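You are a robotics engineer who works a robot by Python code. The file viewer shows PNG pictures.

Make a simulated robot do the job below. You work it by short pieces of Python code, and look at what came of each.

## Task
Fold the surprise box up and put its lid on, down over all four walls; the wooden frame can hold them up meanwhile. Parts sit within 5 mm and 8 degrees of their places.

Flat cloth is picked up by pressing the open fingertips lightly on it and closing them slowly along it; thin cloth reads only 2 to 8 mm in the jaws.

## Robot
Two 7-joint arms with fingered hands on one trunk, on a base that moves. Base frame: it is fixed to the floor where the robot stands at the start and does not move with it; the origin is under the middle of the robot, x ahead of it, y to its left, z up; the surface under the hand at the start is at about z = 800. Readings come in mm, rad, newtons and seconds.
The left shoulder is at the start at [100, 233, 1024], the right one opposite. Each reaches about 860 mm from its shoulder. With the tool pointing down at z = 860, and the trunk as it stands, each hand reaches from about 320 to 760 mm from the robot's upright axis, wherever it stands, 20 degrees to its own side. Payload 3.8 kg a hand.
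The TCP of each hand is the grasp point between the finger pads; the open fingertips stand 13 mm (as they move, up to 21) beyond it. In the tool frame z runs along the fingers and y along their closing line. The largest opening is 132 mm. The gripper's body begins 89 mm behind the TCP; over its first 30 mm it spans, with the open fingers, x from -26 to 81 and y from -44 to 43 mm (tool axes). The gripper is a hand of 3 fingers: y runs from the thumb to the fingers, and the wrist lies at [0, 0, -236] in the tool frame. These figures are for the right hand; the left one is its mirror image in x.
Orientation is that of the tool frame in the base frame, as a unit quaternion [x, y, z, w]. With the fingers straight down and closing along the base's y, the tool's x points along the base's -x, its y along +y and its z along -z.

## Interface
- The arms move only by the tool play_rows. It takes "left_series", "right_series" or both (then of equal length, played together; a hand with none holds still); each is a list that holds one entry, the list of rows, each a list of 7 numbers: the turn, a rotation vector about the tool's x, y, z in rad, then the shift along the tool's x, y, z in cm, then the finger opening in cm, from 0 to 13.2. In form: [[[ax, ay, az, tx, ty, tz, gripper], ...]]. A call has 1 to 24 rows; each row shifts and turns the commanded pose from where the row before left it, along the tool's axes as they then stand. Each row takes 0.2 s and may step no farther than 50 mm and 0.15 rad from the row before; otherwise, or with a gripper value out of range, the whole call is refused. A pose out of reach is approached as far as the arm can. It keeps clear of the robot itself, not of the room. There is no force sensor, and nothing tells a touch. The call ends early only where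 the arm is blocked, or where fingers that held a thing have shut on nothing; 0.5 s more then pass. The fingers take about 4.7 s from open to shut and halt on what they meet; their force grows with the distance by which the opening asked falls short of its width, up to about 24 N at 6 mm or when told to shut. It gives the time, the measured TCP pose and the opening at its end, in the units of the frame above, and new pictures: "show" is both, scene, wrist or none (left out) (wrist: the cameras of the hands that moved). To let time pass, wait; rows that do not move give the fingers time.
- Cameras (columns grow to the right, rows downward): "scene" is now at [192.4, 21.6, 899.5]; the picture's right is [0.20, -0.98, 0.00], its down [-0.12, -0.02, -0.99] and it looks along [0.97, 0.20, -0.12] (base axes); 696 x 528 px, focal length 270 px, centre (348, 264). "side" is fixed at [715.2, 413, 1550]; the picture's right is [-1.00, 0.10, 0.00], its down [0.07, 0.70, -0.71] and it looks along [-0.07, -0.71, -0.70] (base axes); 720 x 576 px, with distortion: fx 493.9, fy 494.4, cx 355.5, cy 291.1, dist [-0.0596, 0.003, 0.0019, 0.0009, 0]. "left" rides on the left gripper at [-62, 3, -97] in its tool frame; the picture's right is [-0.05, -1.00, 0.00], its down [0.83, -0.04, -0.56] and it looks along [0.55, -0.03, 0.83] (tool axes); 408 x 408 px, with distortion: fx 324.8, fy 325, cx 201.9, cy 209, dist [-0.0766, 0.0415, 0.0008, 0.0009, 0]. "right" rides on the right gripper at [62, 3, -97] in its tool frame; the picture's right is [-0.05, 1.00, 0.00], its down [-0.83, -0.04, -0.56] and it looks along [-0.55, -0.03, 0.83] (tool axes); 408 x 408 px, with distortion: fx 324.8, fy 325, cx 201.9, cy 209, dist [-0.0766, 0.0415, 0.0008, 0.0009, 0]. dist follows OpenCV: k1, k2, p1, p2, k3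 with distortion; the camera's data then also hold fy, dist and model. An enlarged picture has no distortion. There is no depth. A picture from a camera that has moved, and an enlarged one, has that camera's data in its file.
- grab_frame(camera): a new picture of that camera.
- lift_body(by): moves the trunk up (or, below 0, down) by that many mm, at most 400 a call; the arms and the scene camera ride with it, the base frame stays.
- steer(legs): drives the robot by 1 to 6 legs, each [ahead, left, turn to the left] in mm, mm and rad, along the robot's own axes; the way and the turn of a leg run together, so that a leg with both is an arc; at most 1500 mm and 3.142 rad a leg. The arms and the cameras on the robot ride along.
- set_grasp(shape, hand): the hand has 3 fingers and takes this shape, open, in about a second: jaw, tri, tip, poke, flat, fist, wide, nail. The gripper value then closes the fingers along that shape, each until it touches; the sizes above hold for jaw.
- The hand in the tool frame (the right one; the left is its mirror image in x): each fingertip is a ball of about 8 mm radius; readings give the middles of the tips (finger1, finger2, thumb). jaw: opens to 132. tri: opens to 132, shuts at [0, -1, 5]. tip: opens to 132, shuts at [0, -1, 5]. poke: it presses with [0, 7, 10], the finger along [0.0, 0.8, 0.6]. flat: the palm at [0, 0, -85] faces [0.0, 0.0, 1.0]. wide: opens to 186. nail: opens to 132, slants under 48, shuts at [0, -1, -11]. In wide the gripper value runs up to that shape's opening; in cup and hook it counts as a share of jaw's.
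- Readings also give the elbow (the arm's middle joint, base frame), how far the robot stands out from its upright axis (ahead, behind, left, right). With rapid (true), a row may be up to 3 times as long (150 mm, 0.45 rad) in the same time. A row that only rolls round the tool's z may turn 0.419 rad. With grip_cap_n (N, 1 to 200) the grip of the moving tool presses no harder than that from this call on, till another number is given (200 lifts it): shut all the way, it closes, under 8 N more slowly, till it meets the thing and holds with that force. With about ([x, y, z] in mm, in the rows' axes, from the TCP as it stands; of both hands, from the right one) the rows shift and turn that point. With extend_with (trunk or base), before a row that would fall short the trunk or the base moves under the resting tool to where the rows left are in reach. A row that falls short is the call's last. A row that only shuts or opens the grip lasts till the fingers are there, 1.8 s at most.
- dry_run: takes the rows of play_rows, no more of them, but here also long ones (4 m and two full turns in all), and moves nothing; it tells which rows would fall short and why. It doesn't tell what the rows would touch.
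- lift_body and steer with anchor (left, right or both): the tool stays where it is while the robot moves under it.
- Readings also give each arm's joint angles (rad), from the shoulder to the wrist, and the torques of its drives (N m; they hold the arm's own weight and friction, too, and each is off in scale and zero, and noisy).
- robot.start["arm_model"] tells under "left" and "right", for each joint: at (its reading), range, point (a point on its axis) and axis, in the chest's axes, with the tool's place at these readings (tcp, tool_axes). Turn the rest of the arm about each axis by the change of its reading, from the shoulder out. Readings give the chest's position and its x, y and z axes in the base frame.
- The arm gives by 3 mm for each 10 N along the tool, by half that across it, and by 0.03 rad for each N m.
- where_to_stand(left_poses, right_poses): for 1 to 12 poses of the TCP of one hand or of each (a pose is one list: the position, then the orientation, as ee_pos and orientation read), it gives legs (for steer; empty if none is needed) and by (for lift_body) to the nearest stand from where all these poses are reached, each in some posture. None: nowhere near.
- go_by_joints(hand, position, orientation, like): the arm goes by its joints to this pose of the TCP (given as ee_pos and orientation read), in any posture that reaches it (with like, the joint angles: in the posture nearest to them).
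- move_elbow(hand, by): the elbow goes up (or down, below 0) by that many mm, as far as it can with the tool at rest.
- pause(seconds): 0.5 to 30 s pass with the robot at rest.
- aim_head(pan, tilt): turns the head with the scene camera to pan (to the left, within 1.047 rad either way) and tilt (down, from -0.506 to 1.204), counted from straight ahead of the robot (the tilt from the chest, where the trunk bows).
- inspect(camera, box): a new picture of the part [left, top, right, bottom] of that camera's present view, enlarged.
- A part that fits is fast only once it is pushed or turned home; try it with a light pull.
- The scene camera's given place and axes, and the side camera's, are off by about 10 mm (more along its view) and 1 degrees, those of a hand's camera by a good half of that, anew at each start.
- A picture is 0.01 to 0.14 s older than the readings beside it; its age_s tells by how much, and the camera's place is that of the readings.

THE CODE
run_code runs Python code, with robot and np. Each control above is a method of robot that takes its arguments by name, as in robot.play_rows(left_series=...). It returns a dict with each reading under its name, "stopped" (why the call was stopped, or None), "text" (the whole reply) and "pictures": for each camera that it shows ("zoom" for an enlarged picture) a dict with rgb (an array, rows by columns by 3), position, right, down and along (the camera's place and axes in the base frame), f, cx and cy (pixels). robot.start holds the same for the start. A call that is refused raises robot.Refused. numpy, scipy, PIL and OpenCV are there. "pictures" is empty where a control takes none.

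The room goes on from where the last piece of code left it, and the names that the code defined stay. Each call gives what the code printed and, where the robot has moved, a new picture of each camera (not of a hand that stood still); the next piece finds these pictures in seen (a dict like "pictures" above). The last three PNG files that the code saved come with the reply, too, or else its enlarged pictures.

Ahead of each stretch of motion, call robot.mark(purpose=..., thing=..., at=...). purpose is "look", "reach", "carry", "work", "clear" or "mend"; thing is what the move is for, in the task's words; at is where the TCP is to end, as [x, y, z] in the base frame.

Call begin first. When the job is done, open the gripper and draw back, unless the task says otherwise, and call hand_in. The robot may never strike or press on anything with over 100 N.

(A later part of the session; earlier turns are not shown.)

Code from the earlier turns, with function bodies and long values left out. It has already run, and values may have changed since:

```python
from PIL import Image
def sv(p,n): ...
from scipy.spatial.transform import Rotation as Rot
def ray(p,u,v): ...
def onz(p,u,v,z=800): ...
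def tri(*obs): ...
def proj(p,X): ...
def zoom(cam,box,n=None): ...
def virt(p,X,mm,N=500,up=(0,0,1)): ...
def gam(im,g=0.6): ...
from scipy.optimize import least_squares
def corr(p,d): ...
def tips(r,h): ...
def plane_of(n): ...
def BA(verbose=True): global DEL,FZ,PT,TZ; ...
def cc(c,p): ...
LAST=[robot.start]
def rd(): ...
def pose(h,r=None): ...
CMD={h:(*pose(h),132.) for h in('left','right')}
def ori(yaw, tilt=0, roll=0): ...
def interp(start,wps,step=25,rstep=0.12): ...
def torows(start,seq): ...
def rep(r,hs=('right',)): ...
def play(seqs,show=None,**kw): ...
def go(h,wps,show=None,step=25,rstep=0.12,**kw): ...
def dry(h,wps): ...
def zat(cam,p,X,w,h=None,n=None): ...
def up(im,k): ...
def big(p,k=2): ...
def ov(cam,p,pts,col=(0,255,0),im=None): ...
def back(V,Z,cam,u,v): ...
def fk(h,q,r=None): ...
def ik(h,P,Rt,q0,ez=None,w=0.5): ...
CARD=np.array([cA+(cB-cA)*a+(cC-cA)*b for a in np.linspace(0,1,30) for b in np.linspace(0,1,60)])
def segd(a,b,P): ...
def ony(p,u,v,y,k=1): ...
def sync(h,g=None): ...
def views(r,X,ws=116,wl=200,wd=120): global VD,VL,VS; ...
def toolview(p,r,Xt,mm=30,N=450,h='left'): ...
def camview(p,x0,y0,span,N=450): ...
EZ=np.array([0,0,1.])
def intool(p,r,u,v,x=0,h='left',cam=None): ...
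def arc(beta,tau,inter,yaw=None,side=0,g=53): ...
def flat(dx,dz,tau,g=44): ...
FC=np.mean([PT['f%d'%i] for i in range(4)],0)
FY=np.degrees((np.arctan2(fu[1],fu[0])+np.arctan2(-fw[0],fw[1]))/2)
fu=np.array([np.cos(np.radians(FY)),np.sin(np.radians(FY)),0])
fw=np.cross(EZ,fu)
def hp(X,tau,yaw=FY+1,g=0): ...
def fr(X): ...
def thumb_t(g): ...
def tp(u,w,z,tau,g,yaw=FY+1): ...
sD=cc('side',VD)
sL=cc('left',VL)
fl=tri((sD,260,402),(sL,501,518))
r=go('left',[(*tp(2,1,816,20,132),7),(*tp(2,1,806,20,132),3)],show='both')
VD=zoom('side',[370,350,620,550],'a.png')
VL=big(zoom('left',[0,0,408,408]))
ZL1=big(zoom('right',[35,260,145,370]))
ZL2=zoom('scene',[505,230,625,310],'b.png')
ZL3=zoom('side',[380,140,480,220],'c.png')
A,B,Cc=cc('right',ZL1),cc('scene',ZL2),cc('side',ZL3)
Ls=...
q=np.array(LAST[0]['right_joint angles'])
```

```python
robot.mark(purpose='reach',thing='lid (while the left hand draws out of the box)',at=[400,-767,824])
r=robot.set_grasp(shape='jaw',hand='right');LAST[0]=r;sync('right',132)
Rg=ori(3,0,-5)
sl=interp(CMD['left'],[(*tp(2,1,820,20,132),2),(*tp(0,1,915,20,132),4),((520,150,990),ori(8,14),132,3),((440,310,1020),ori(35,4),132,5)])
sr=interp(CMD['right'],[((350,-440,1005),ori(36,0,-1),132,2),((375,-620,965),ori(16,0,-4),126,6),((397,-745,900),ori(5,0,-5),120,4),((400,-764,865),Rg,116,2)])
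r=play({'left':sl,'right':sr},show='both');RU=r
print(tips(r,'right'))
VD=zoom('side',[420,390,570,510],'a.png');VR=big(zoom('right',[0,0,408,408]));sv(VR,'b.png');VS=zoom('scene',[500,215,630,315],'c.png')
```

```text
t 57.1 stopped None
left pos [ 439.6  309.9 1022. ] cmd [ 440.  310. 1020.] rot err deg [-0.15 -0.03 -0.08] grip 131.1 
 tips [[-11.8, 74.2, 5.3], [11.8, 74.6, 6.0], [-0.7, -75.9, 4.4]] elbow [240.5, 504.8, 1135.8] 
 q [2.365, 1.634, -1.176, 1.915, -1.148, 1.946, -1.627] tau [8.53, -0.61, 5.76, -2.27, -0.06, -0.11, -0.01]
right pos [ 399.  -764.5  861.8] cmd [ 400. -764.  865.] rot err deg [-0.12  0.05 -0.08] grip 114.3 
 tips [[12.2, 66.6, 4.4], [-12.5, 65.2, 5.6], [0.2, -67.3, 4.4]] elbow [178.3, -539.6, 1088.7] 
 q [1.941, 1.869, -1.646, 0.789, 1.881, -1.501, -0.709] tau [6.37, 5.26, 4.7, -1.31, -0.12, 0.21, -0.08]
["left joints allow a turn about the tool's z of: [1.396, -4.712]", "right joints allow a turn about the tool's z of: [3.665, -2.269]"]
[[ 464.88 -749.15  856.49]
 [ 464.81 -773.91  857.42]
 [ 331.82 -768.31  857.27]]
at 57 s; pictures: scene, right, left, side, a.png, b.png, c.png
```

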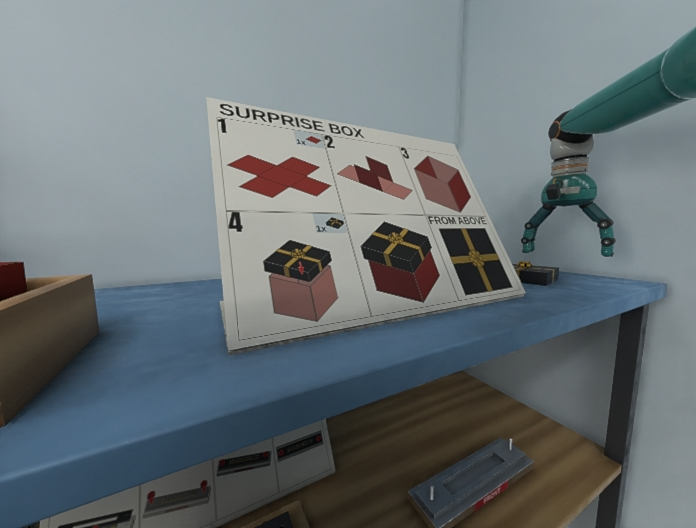

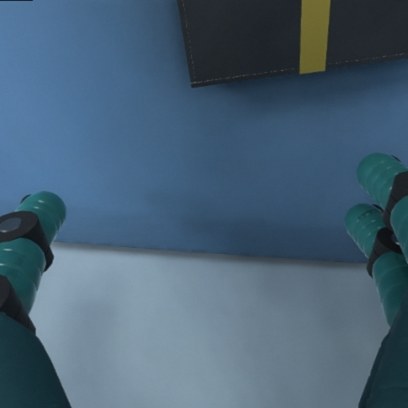

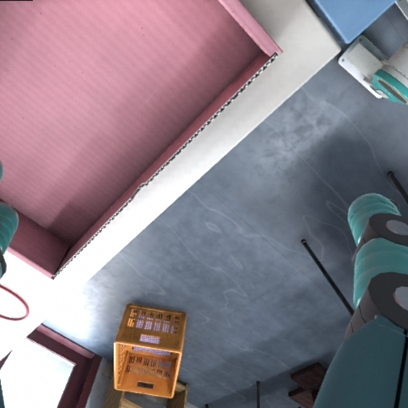

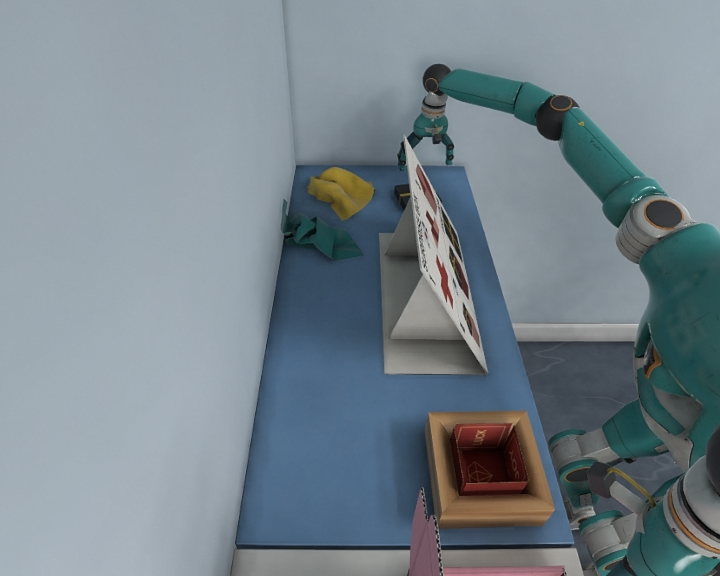

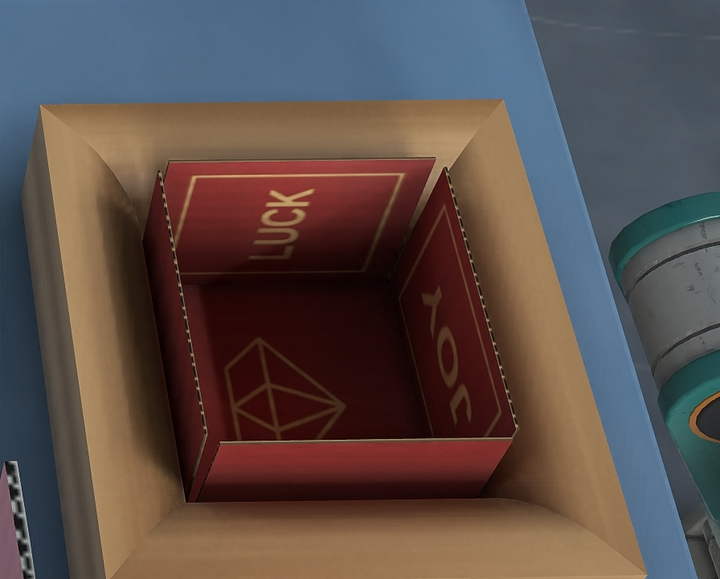

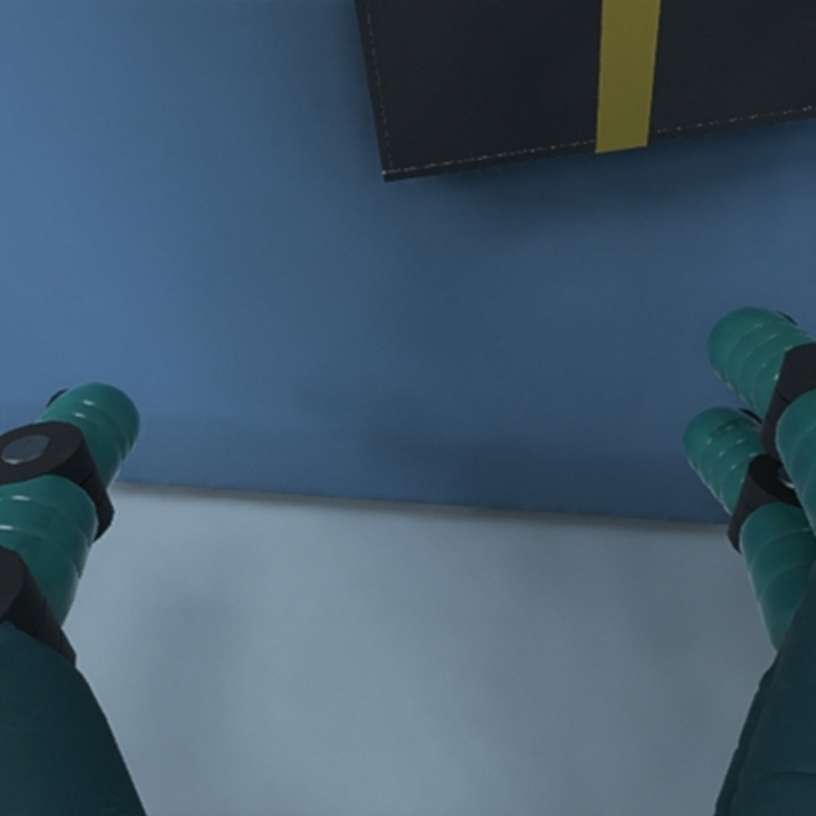

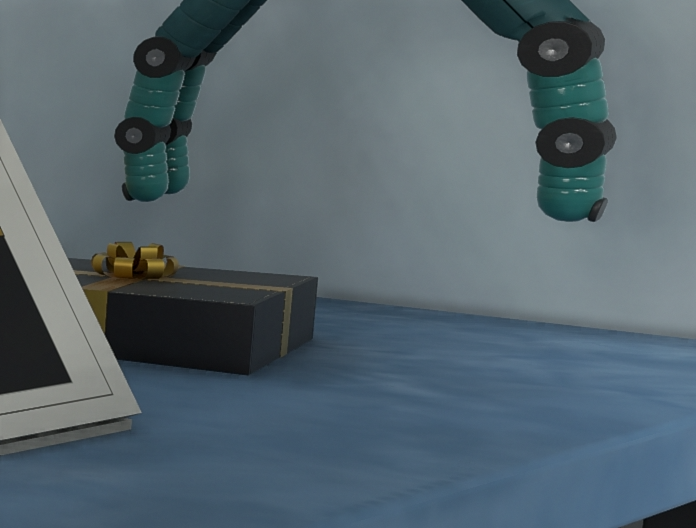

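```python
A,B=cc('right',VR),cc('scene',VS)
print(tri((A,385,181),(B,318,278)),onz(B,248,375,TZ))
LT=TZ+24.3
c=onz(A,385,181,LT);m=onz(A,622,149,LT);e=onz(A,814,119,LT);n_=onz(A,356,2,LT);print(c,m,e,n_)
lu=(e-c)/np.linalg.norm(e-c);lw=np.cross(EZ,lu);LY=np.degrees(np.arctan2(lu[1],lu[0]));LC=c+49*(lu+lw);print(LY,np.degrees(np.arctan2(-(n_-c)[0],(n_-c)[1])),np.linalg.norm(m-c),LC)
sD=cc('side',VD)
for n,cs in dict(LUCK=[(168,160),(435,157)],JOY=[(446,167),(517,430)],PEACE=[(513,438),(219,441)],LOVE=[(206,431),(160,170)]).items(): print(n,[fr(onz(sD,*c,880.3))[:2] for c in cs])
print('frame',[fr(onz(sD,*c,FZ))[:2] for c in[(40,105),(504,99),(646,574)]])
print(tri((sD,168,160),(cc('scene',r['pictures']['scene']),24,262)))
ZL3=zoom('side',[360,130,480,226],'a.png')
print('ball check',proj(A,tips(r,'right')))
```

```text
(array([ 392.34, -729.53,  824.2 ]), [1.3, 1.3]) [ 377.59 -635.3   799.83]
[ 393.58 -729.07  824.13] [ 442.79 -722.38  824.13] [ 480.23 -716.48  824.13] [ 388.83 -697.1   824.13]
8.270434741562646 8.434494427591762 49.67062410992378 [ 435.02 -673.53  824.13]
LUCK [array([ 43.66, -47.1 ]), array([-44.11, -47.19])]
JOY [array([-46.83, -43.5 ]), array([-46.62,  44.36])]
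PEACE [array([-44.77,  46.78]), array([43.31, 46.64])]
LOVE [array([46.67, 43.55]), array([ 46.85, -43.49])]
frame [array([ 79.74, -79.54]), array([-80.19, -80.06]), array([-80.09,  79.71])]
(array([516.11,  36.32, 879.76]), [0.7, 0.7])
ball check [[750.09 343.22]
 [711.73 442.29]
 [ 92.57 420.8 ]]
at 57 s; pictures: a.png
```

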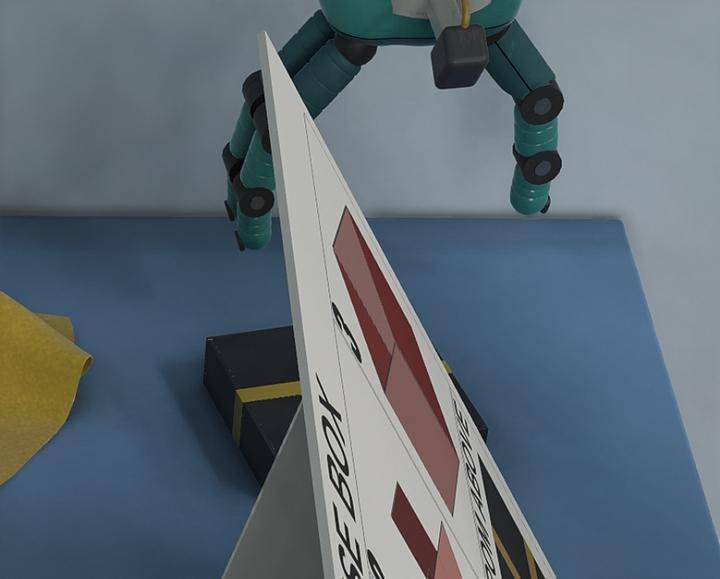

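```python
sync('right',116);Rg=ori(8.4,0,0)
robot.mark(purpose='reach',thing='lid',at=[434,-673,821])
r=go('right',[((426,-695,862),ori(7,0,-1),116,3),((434.3,-674,848),Rg,116,2),((434.5,-673.3,820.8),Rg,116,3)],show='both');RV=r
print(tips(r,'right'))
VR=big(zoom('right',[0,0,408,408]));sv(VR,'b.png');VS=zoom('scene',[480,215,610,315],'c.png')
```

```text
t 59.3 stopped None
right pos [ 436.3 -673.3  822.2] cmd [ 434.5 -673.3  820.8] rot err deg [0.39 0.27 0.37] grip 115.3 
 tips [[12.2, 66.6, 4.4], [-12.5, 65.8, 5.0], [0.2, -67.3, 4.4]] elbow [173.2, -541.4, 1090.0] 
 q [1.887, 1.892, -1.611, 1.131, 1.934, -1.433, -0.504] tau [6.66, 6.25, 5.54, -1.45, 0.14, 0.09, -0.14]
["right joints allow a turn about the tool's z of: [3.491, -2.443]"]
[[ 500.51 -651.9   817.41]
 [ 503.16 -676.47  816.7 ]
 [ 369.6  -682.48  818.26]]
at 59 s; pictures: scene, right, side, b.png, c.png
```

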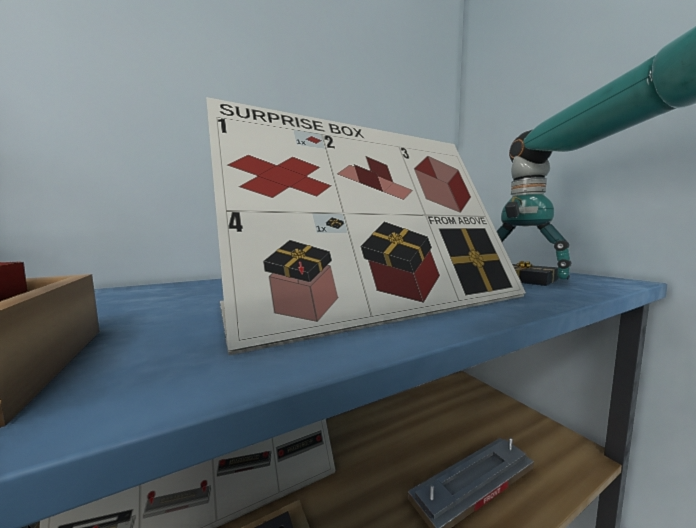

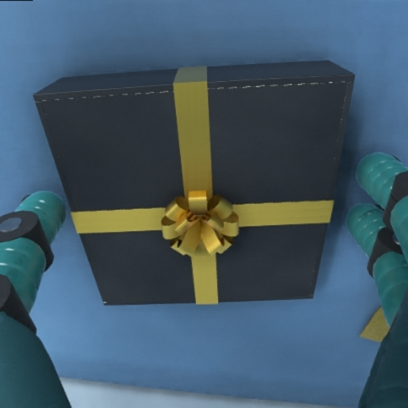

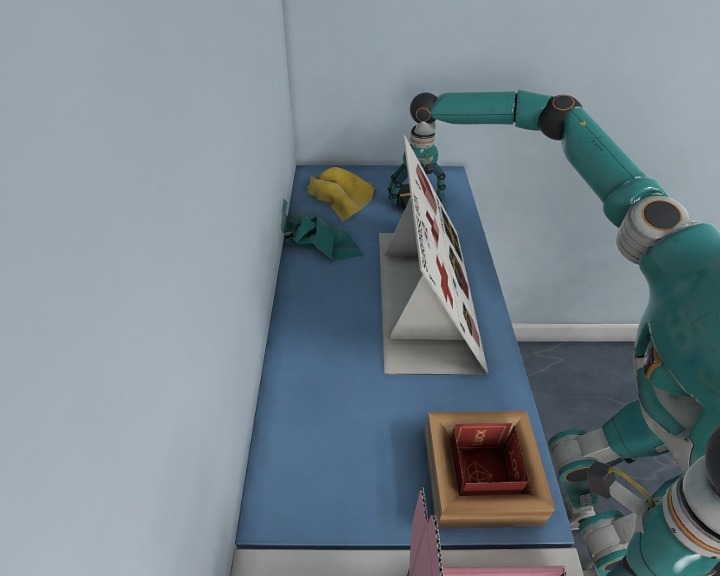

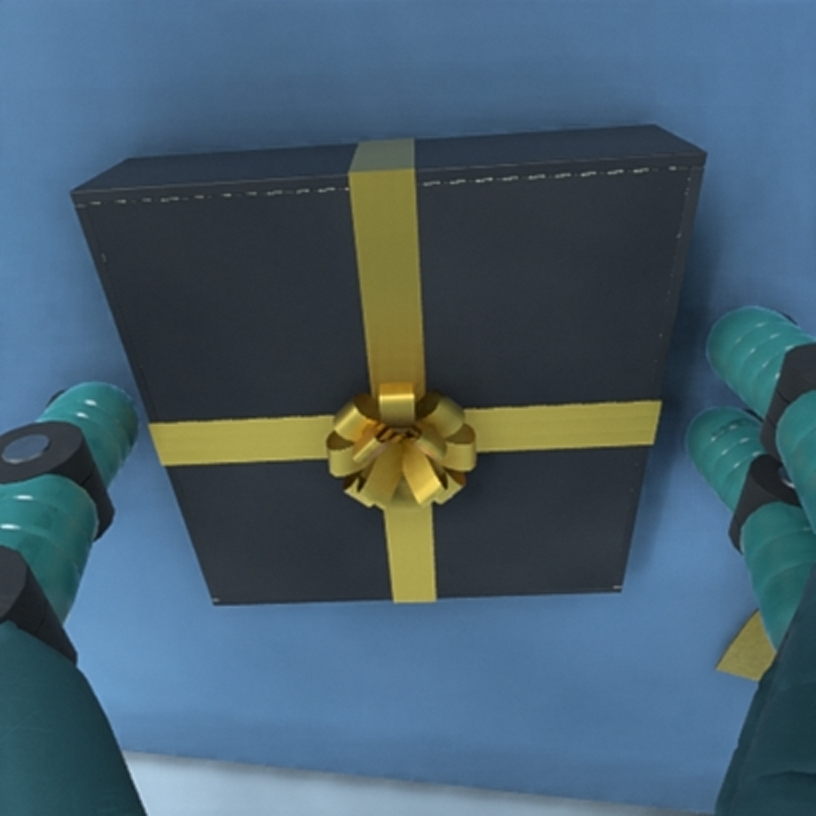

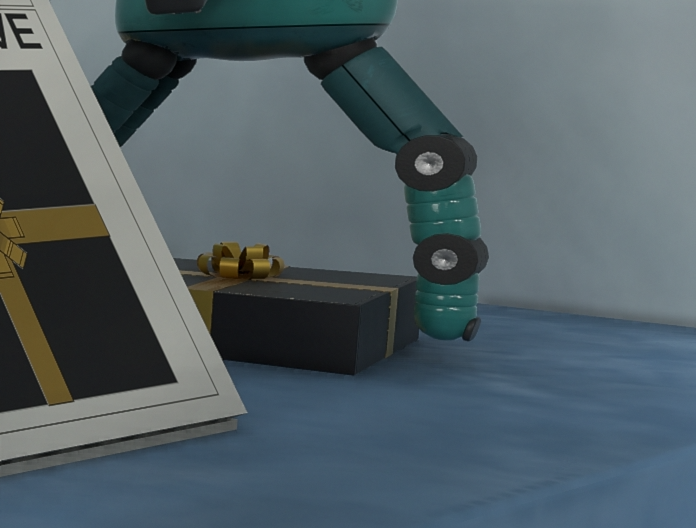

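```python
A=cc('right',VR)
Q=np.array([onz(A,*c,LT) for c in[(70,191),(706,153),(622,592),(213,606)]]);print(Q,Q.mean(0),np.linalg.norm(Q-np.roll(Q,1,0),axis=1),[onz(A,*c,TZ) for c in[(128,158),(655,125)]])
print('rim',onz(A,692,170,LT),onz(A,703,169,LT),onz(A,500,180,LT),onz(A,499,165,LT))
d=Q.mean(0)-pose('right')[0];d[2]=-1.5;print(d);d=np.clip(d,-3,3)
P1=CMD['right'][0]+d
r=go('right',[(P1,None,104,2),(P1,None,85,2)],show='both',grip_cap_n=10);RW=r
print(tips(r,'right'))
VR=big(zoom('right',[0,0,408,408]));sv(VR,'b.png');VS=zoom('scene',[480,215,610,315],'c.png')
```

```text
[[ 377.62 -632.65  824.13]
 [ 475.47 -618.07  824.13]
 [ 490.46 -715.76  824.13]
 [ 391.92 -731.36  824.13]] [ 433.87 -674.46  824.13] [99.75 98.93 98.83 99.78] [array([ 377.54, -632.65,  799.83]), array([ 475.4 , -618.02,  799.83])]
rim [ 474.21 -620.65  824.13] [ 475.83 -620.36  824.13] [ 445.15 -624.79  824.13] [ 444.62 -622.61  824.13]
[-2.43 -1.16 -1.5 ]
t 61.2 stopped None
right pos [ 435.  -673.5  820.3] cmd [ 432.07 -674.46  819.3 ] rot err deg [0.31 0.19 0.37] grip 93.3 
 tips [[11.6, 53.6, 6.3], [-12.1, 53.3, 5.3], [-0.6, -56.9, 5.0]] elbow [169.4, -540.4, 1089.3] 
 q [1.883, 1.895, -1.613, 1.134, 1.934, -1.429, -0.506] tau [6.42, 5.62, 5.87, -1.84, 0.1, -0.04, -0.1]
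["right joints allow a turn about the tool's z of: [3.491, -2.443]"]
[[ 486.42 -654.51  813.75]
 [ 489.44 -678.03  814.67]
 [ 378.71 -682.03  815.61]]
at 61 s; pictures: scene, right, side, b.png, c.png
```

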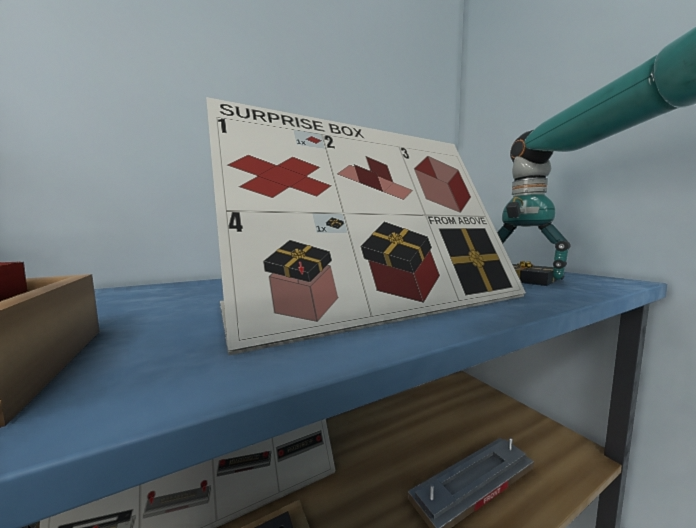

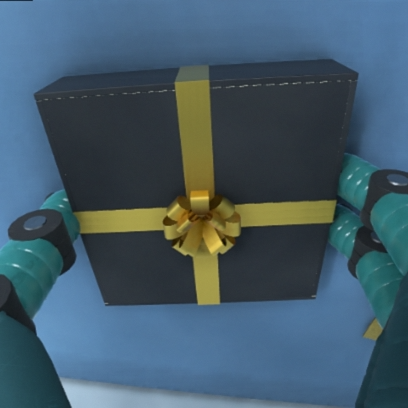

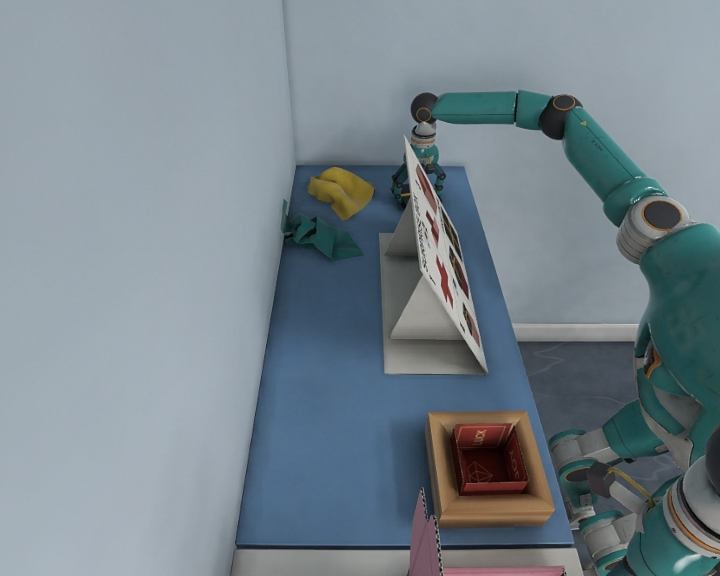

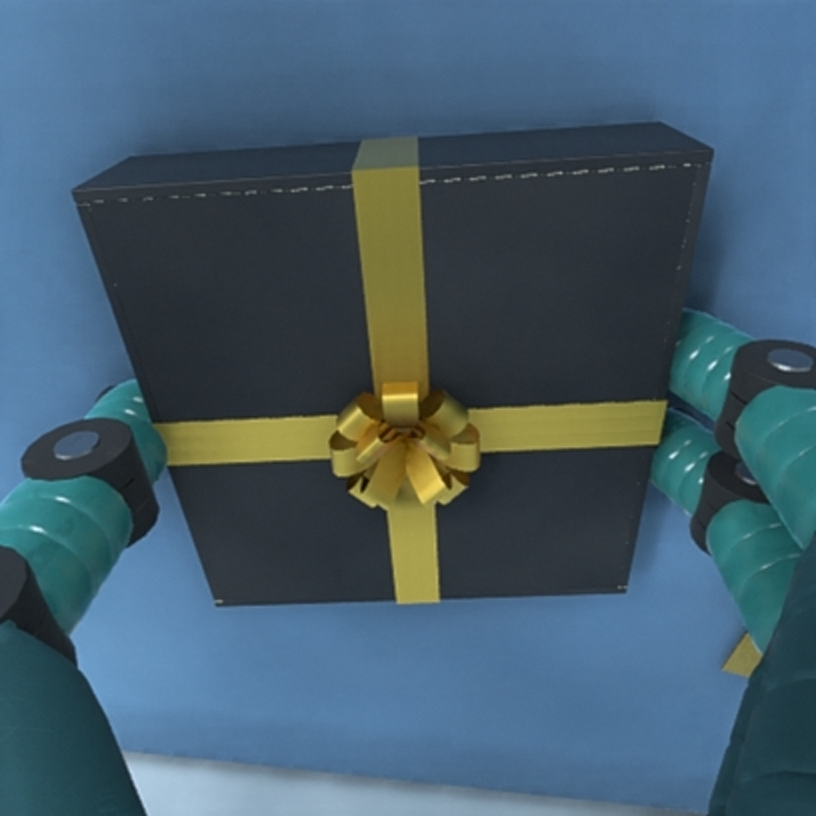

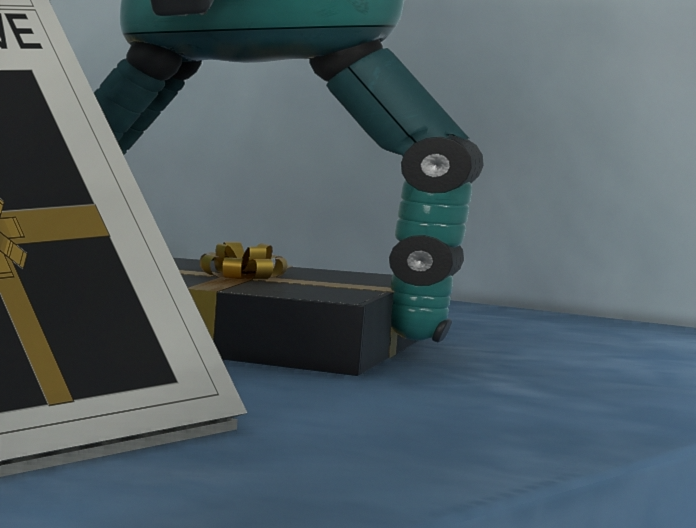

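```python
sync('right',85)
P,R=pose('right');Lt=R.inv().apply(np.array([433.9,-674.2,TZ])-P);print('lid bottom centre in tool',Lt)
RL_=R.inv()*Rot.from_euler('z',8.7,degrees=True)   # lid frame in tool
def lidpose(u,w,z,al=0,yaw=0,g=85):
    # lid's bottom centre at (u,w,z) in the frame's axes; al: near-left corner lowered by this tilt (deg)
    ax=-(fu+fw)/np.sqrt(2)
    Rl=Rot.from_rotvec(ax*np.radians(al))*Rot.from_euler('z',FY+yaw,degrees=True)
    X=FC+fu*u+fw*w;X[2]=z;Rt=Rl*RL_.inv()
    return (X-Rt.apply(Lt),Rt,g)
pp=lidpose(-3,3,893,6);print(pp[0],(pp[1]*RL_).apply([-49,49,0]))
wps=[((433,-673,845),None,85,1),((420,-664,895),None,85,2),((385,-630,960),None,85,2),((348,-520,1003),ori(8),85,3),((348,-380,1008),ori(6),85,3),((378,-205,1003),ori(2),85,4),((432,-45,968),ori(-2),85,4),((466,65,935),ori(-4,2,2),85,3),(*pp,2)]
dry('right',[w[:3] if w[1] is not None else (w[0],R,85) for w in wps])
q=np.array(LAST[0]['right_joint angles'])
for p_,R_,_ in interp(CMD['right'],wps)[::2]:
    q,e=ik('right',p_,R_,q);pts=fk('right',q)[2];hull=p_+R_.apply([[x,y,z] for x,y,z in[(50,50,21),(-50,50,21),(25,80,-40),(-25,80,-40),(25,65,10),(-25,65,10),(85,20,-110),(-50,20,-110)]])
    print(p_,round(e,1),round(min(np.linalg.norm(CARD-c,axis=1).min() for c in hull)),round(segd(pts[4]+(pts[4]-pts[5])*.5,pts[5],CARD)),q[5])
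```

```text
lid bottom centre in tool [-0.61 -1.08 20.48]
[473.93  91.71 913.41] [-44.5   52.63  -7.24]
['every row is in reach', 'right fingertips at the last pose, as now bent (base frame): [[525.0, 98.0, 909.0], [522.0, 74.0, 911.0], [414.0, 96.0, 902.0]]']
[ 433. -673.  845.] 0.0 64 165 -1.5046085339022082
[ 420. -664.  895.] 0.0 68 176 -1.6533915257348026
[ 385. -630.  960.] 0.0 53 207 -1.853880708036713
[ 360.33 -556.67  988.67] 0.0 35 220 -1.9387516241340583
[ 348.   -473.33 1004.67] 0.0 51 242 -1.9800645009360924
[ 348. -380. 1008.] 0.0 62 253 -1.964563760811011
[ 363.  -292.5 1005.5] 0.0 58 248 -1.915141182648844
[ 378. -205. 1003.] 0.0 53 224 -1.8521408668799817
[ 405.  -125.   985.5] 0.0 31 180 -1.7799928259714068
[432. -45. 968.] 0.0 21 153 -1.729132594008039
[454.67  28.33 946.  ] 0.0 91 139 -1.662429091237093
[469.96  78.35 924.2 ] 0.0 143 138 -1.6539811978016576
at 61 s; pictures: scene, side
```

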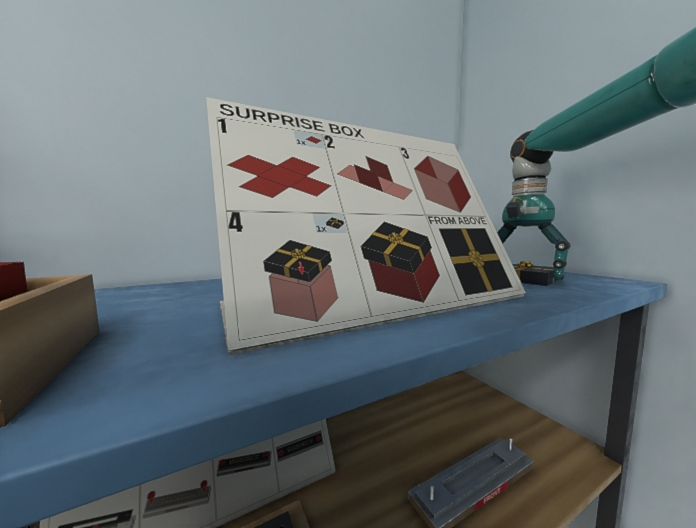

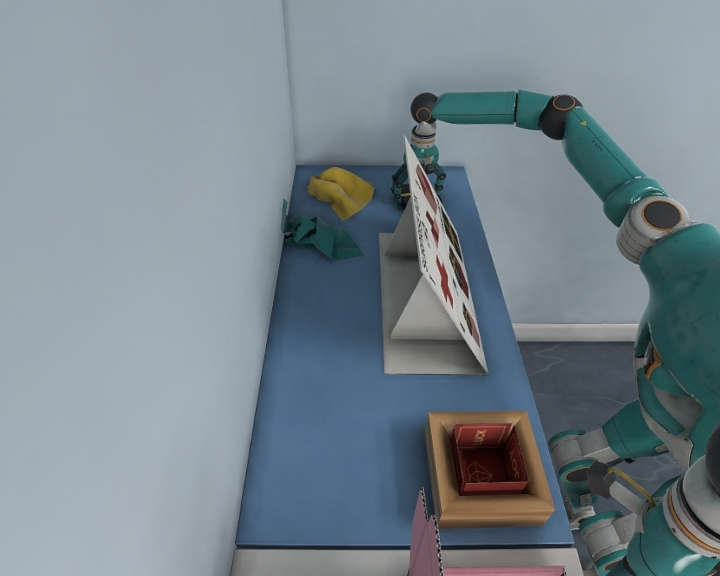

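```python
pp=lidpose(-3,3,895,6)
robot.mark(purpose='carry',thing='lid (onto the box)',at=[round(float(x)) for x in lidpose(0,0,858)[0]])
wps=[((433,-673,840),None,85,1),((418,-664,895),None,85,2),((380,-630,960),ori(8,2),85,2),((345,-520,1003),ori(8,4),85,3),((345,-380,1008),ori(6,4),85,3),((366,-205,1005),ori(2,4),85,4),((412,-45,978),ori(-2,4),85,4),((462,62,938),ori(-4,4,-3),85,3),(*pp,2)]
r=go('right',wps,show='wrist',grip_cap_n=4);RX=r
r=robot.aim_head(pan=0.1,tilt=0.12);LAST[0]=r;print(r['head pan, tilt']);SC=r['pictures']['scene']
def v3():
    global VS,VD,VR
    VS=zat('scene',SC,FC+[-20,0,25],150);VD=zoom('side',[425,385,555,509]);VR=big(zoom('right',[0,0,408,408]))
    VS=big(VS);VD=big(VD)
    Image.fromarray(gam(VS['rgb'],0.7)).save('a.png');Image.fromarray(gam(VD['rgb'],0.7)).save('b.png');Image.fromarray(gam(VR['rgb'],0.8)).save('c.png')
v3()
```

```text
t 66.5 stopped None
right pos [470.9  92.3 912.8] cmd [473.93  91.71 915.41] rot err deg [-0.2  -0.26  0.06] grip 92.6 
 tips [[11.0, 53.6, 4.5], [-11.3, 54.1, 4.6], [-0.3, -57.7, 4.5]] elbow [403.2, -183.2, 1129.7] 
 q [2.44, 0.466, -1.375, 1.414, 1.824, -1.682, 1.574] tau [15.68, 5.04, 6.33, -1.7, -0.08, 0.1, -0.08]
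["right joints allow a turn about the tool's z of: [1.745, -4.538]"]
[0.098, 0.119]
at 68 s; pictures: scene, right, side, a.png, b.png, c.png
```

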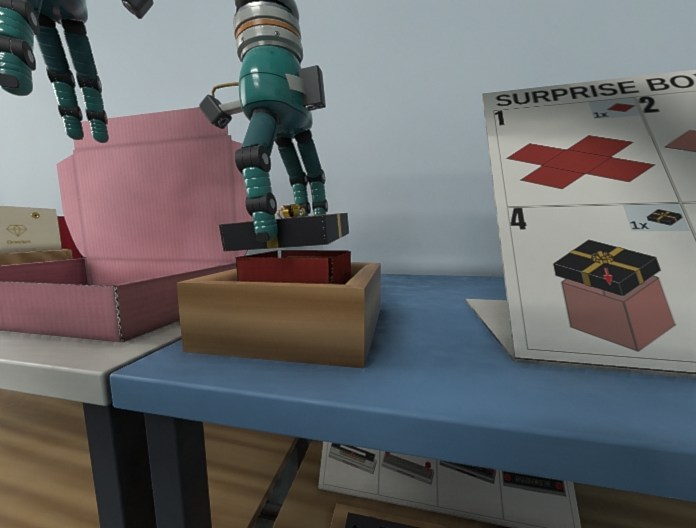

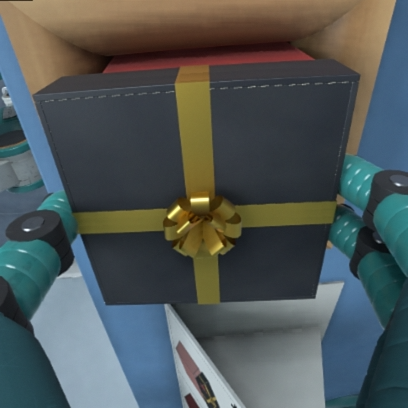

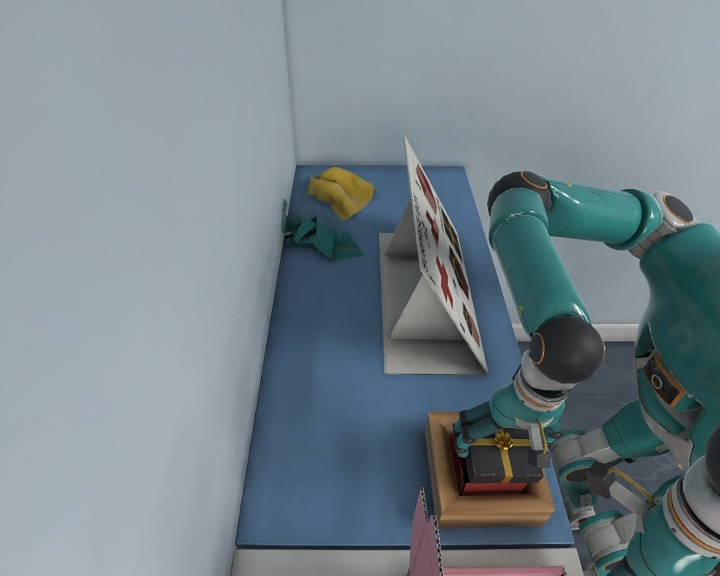

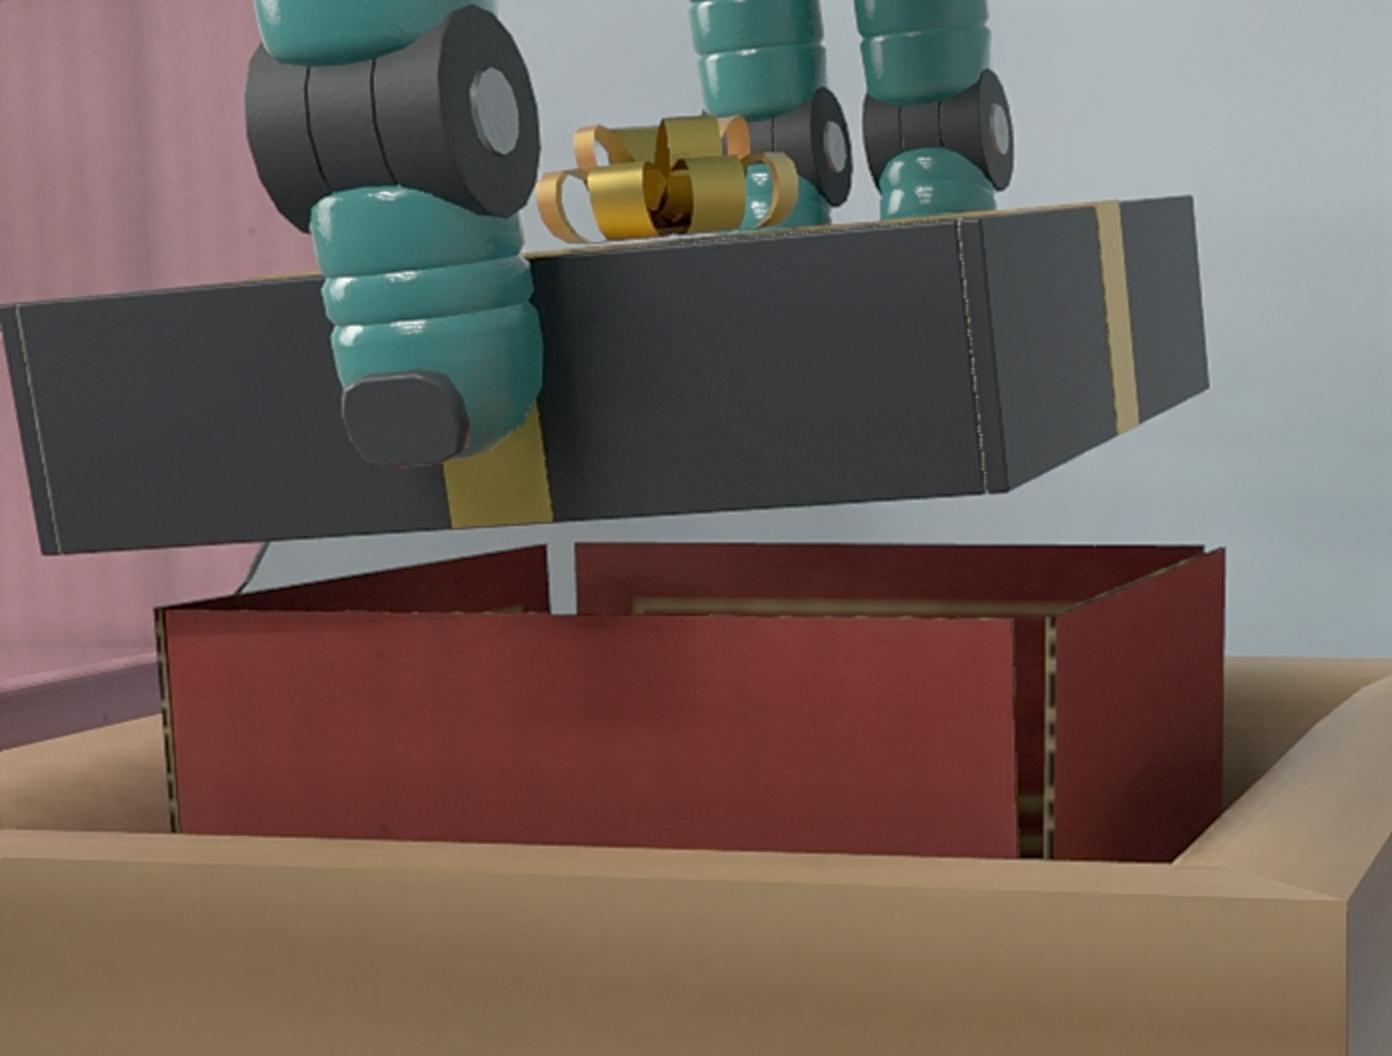

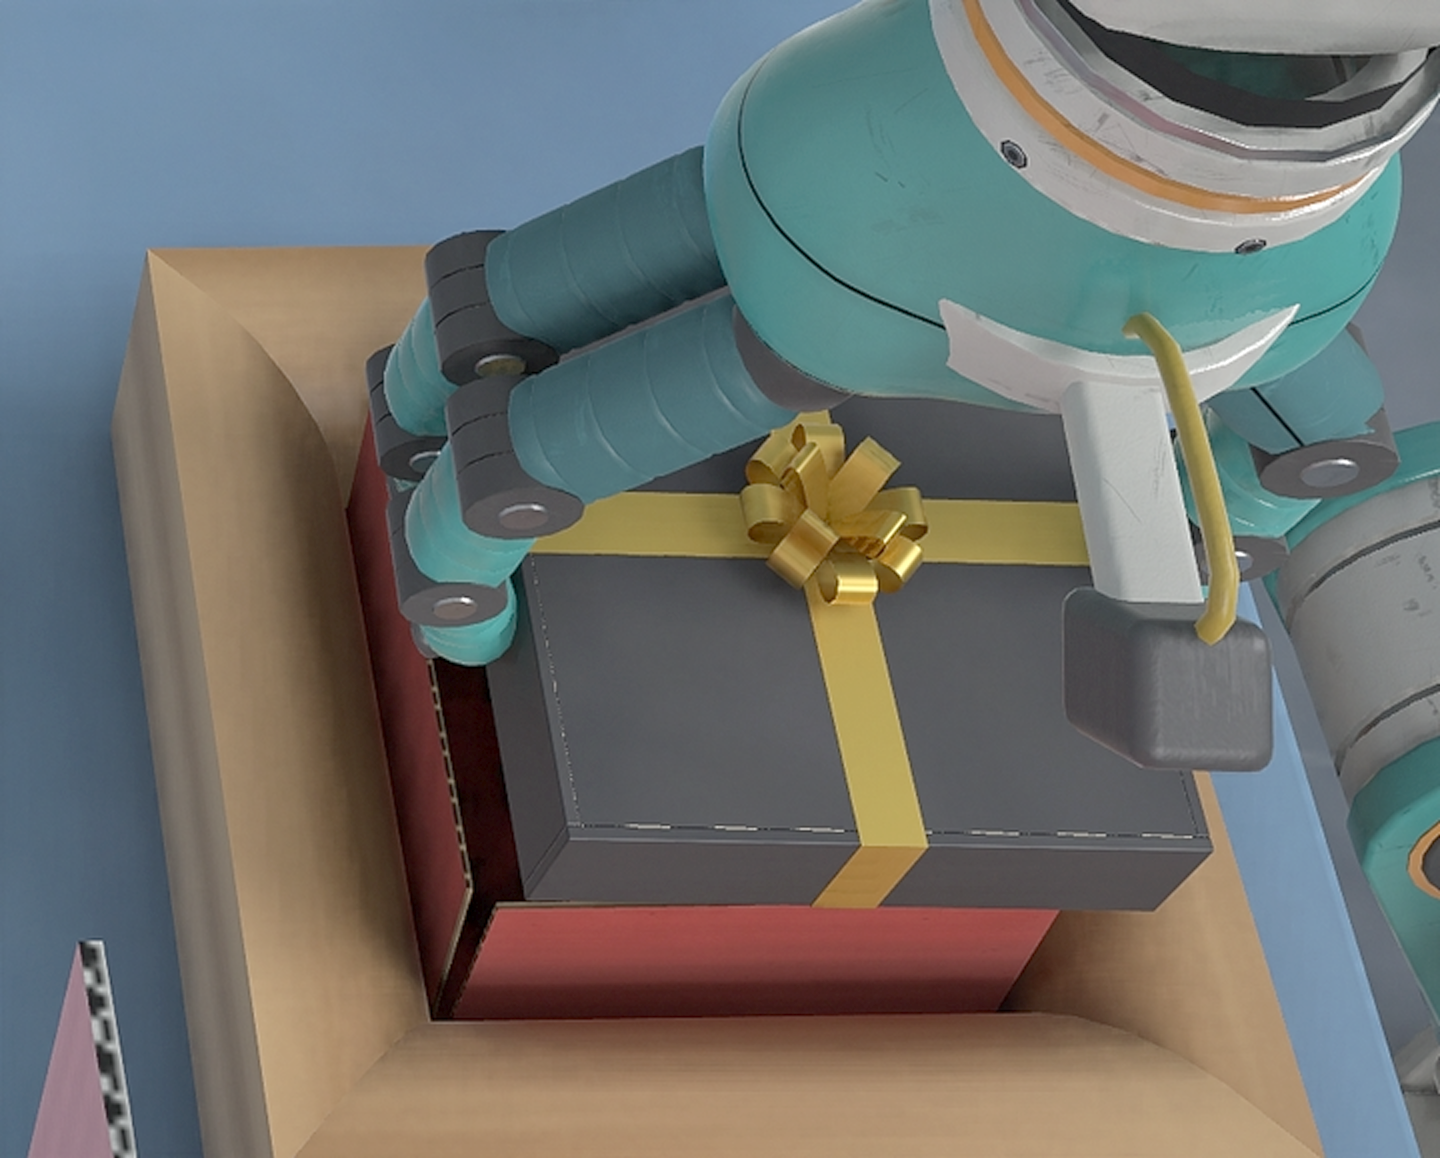

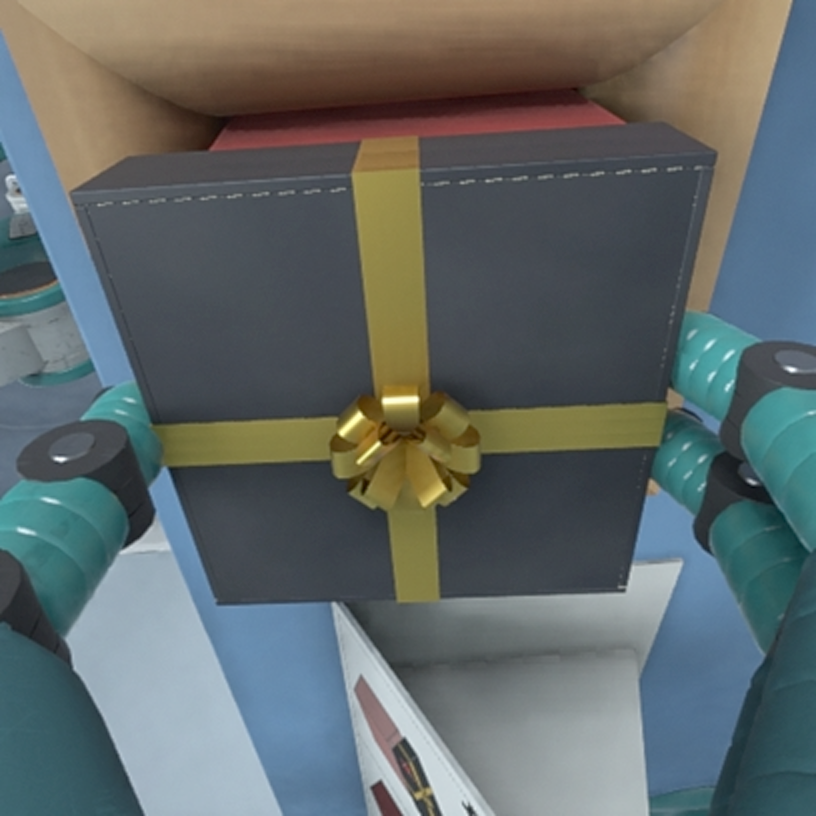

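```python
def wf(u,w,z): X=FC+fu*u+fw*w;X[2]=z;return X
S_0,D_0=cc('scene',VS),cc('side',VD)
# refine the scene camera locally on the box and frame corners (known from the side camera)
kp=[((-47.15,-43.5,880.3),(1012,619)),((-44.3,47.1,880.3),(154,607)),((43.4,46.3,880.3),(546,545)),((46.6,43.6,880.3),(575,543)),((46.8,-43.5,880.3),(1204,546)),((43.6,-47.5,880.3),(1225,548)),((-44.1,-47.55,880.3),(1056,617)),((-80.1,-80,FZ),(1347,903))]
def res(d): return np.concatenate([(proj(corr(S_0,d),wf(*X))-uv)/2.5 for X,uv in kp]+[d/[2,1,3,.005,.005,.005]])
s=least_squares(res,np.zeros(6));dS=s.x;print(dS,s.fun[:16]*2.5)
print([fr(onz(D_0,*c,z)) for c,z in[((149,249),FZ),((495,905),880.3),((469,886),880.3)]])
def fitlid(os_,od,size=None):
    Sx=corr(cc('scene',VS),dS);Dx=cc('side',VD)
    def pt(x,c):
        a,h=(x[6],x[7]) if size is None else size
        return wf(*(x[:3]+Rot.from_rotvec(x[3:6]).apply([c[0]*a,c[1]*a,c[2]*h])))
    def res(x): return np.concatenate([(proj(Sx,pt(x,c))-uv)/2 for c,uv in os_]+[(proj(Dx,pt(x,c))-uv)/2 for c,uv in od]+[[(x[6]-49.5)/2,(x[7]-24.5)/2]])
    s=least_squares(res,np.array([0,0,890,0,0,0,49.5,24.5]));x=s.x
    print('centre',x[:3],'rot deg',np.degrees(x[3:6]),'size',x[6:],'res',s.fun[:-2]*2)
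    for n,c in(('NL',(-1,1)),('NR',(-1,-1)),('FL',(1,1)),('FR',(1,-1))): print(n,'inner rim',x[:3]+Rot.from_rotvec(x[3:6]).apply([c[0]*((size or x[6:])[0]-2),c[1]*((size or x[6:])[0]-2),0]))
    return x
X1=fitlid([((-1,1,0),(43,555)),((-1,1,1),(-2,306)),((-1,-1,0),(1005,492)),((-1,-1,1),(979,219)),((1,-1,0),(1209,387)),((1,-1,1),(1192,196))],[((1,1,1),(568,839)),((1,1,0),(526,902)),((-1,1,1),(1213,851)),((-1,1,0),(1157,910))])
```

```text
[-0.04 -0.79  0.39 -0.    0.   -0.  ] [-3.93 -0.04 -0.05 -0.32  0.75  0.09  0.59  0.51 -2.78  0.62  1.98  0.57  2.17 -0.82  1.23 -0.48]
[array([ 79.46, -79.79, 861.55]), array([ 43.4 ,  46.99, 880.3 ]), array([ 46.89,  43.97, 880.3 ])]
centre [ -6.57   3.18 893.55] rot deg [-3.71 -4.75  0.21] size [48.89 24.07] res [-2.88  0.31 -2.11  0.74  2.52 -1.14  0.37 -0.14 -2.22  1.58 -2.05  0.58 -0.35 -1.71 -1.1  -3.55 -0.03 -1.03 -3.28  0.14]
NL inner rim [-53.35  49.68 886.63]
NR inner rim [-53.26 -43.91 892.71]
FL inner rim [ 40.12  50.27 894.39]
FR inner rim [ 40.21 -43.32 900.46]
at 68 s; pictures: none, as the robot has not moved
```

```python
RF_=Rot.from_euler('z',FY,degrees=True)
def lidmove(x,c,rot):
    # pose for the hand that takes the lid from fitted pose x to centre c, rotation vector rot (deg)
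    Pm,Rm=pose('right');Pc,Rc,g=CMD['right']
    dR=RF_*Rot.from_rotvec(np.radians(rot))*Rot.from_rotvec(x[3:6]).inv()*RF_.inv()
    Pn=wf(*c)+dR.apply(Pm-wf(*x[:3]))
    return (Pc+Pn-Pm,dR*Rc,g)
robot.mark(purpose='work',thing='lid (fit it over the four walls)',at=[round(float(x)) for x in lidpose(0,0,858)[0]])
rot=(-4.3,-4.3,0)
r=go('right',[(*lidmove(X1,(-3.8,3.2,885),rot),2),(*lidmove(X1,(-2.5,2.5,882.3),rot),2),(*lidmove(X1,(1.8,-1.8,882.3),rot),4)],show='both');RY=r;SC=r['pictures']['scene']
v3()
```

```text
t 70.0 stopped None
right pos [481.   86.9 902.1] cmd [482.03  86.23 904.13] rot err deg [-0.28 -0.24 -0.31] grip 92.5 
 tips [[11.0, 53.6, 4.5], [-11.3, 54.1, 4.6], [-0.3, -57.7, 4.5]] elbow [403.2, -183.9, 1122.4] 
 q [2.416, 0.469, -1.386, 1.4, 1.806, -1.677, 1.548] tau [17.13, 5.12, 6.25, -1.56, -0.13, -0.09, -0.14]
["right joints allow a turn about the tool's z of: [1.745, -4.538]"]
at 70 s; pictures: scene, right, side, a.png, b.png, c.png
```

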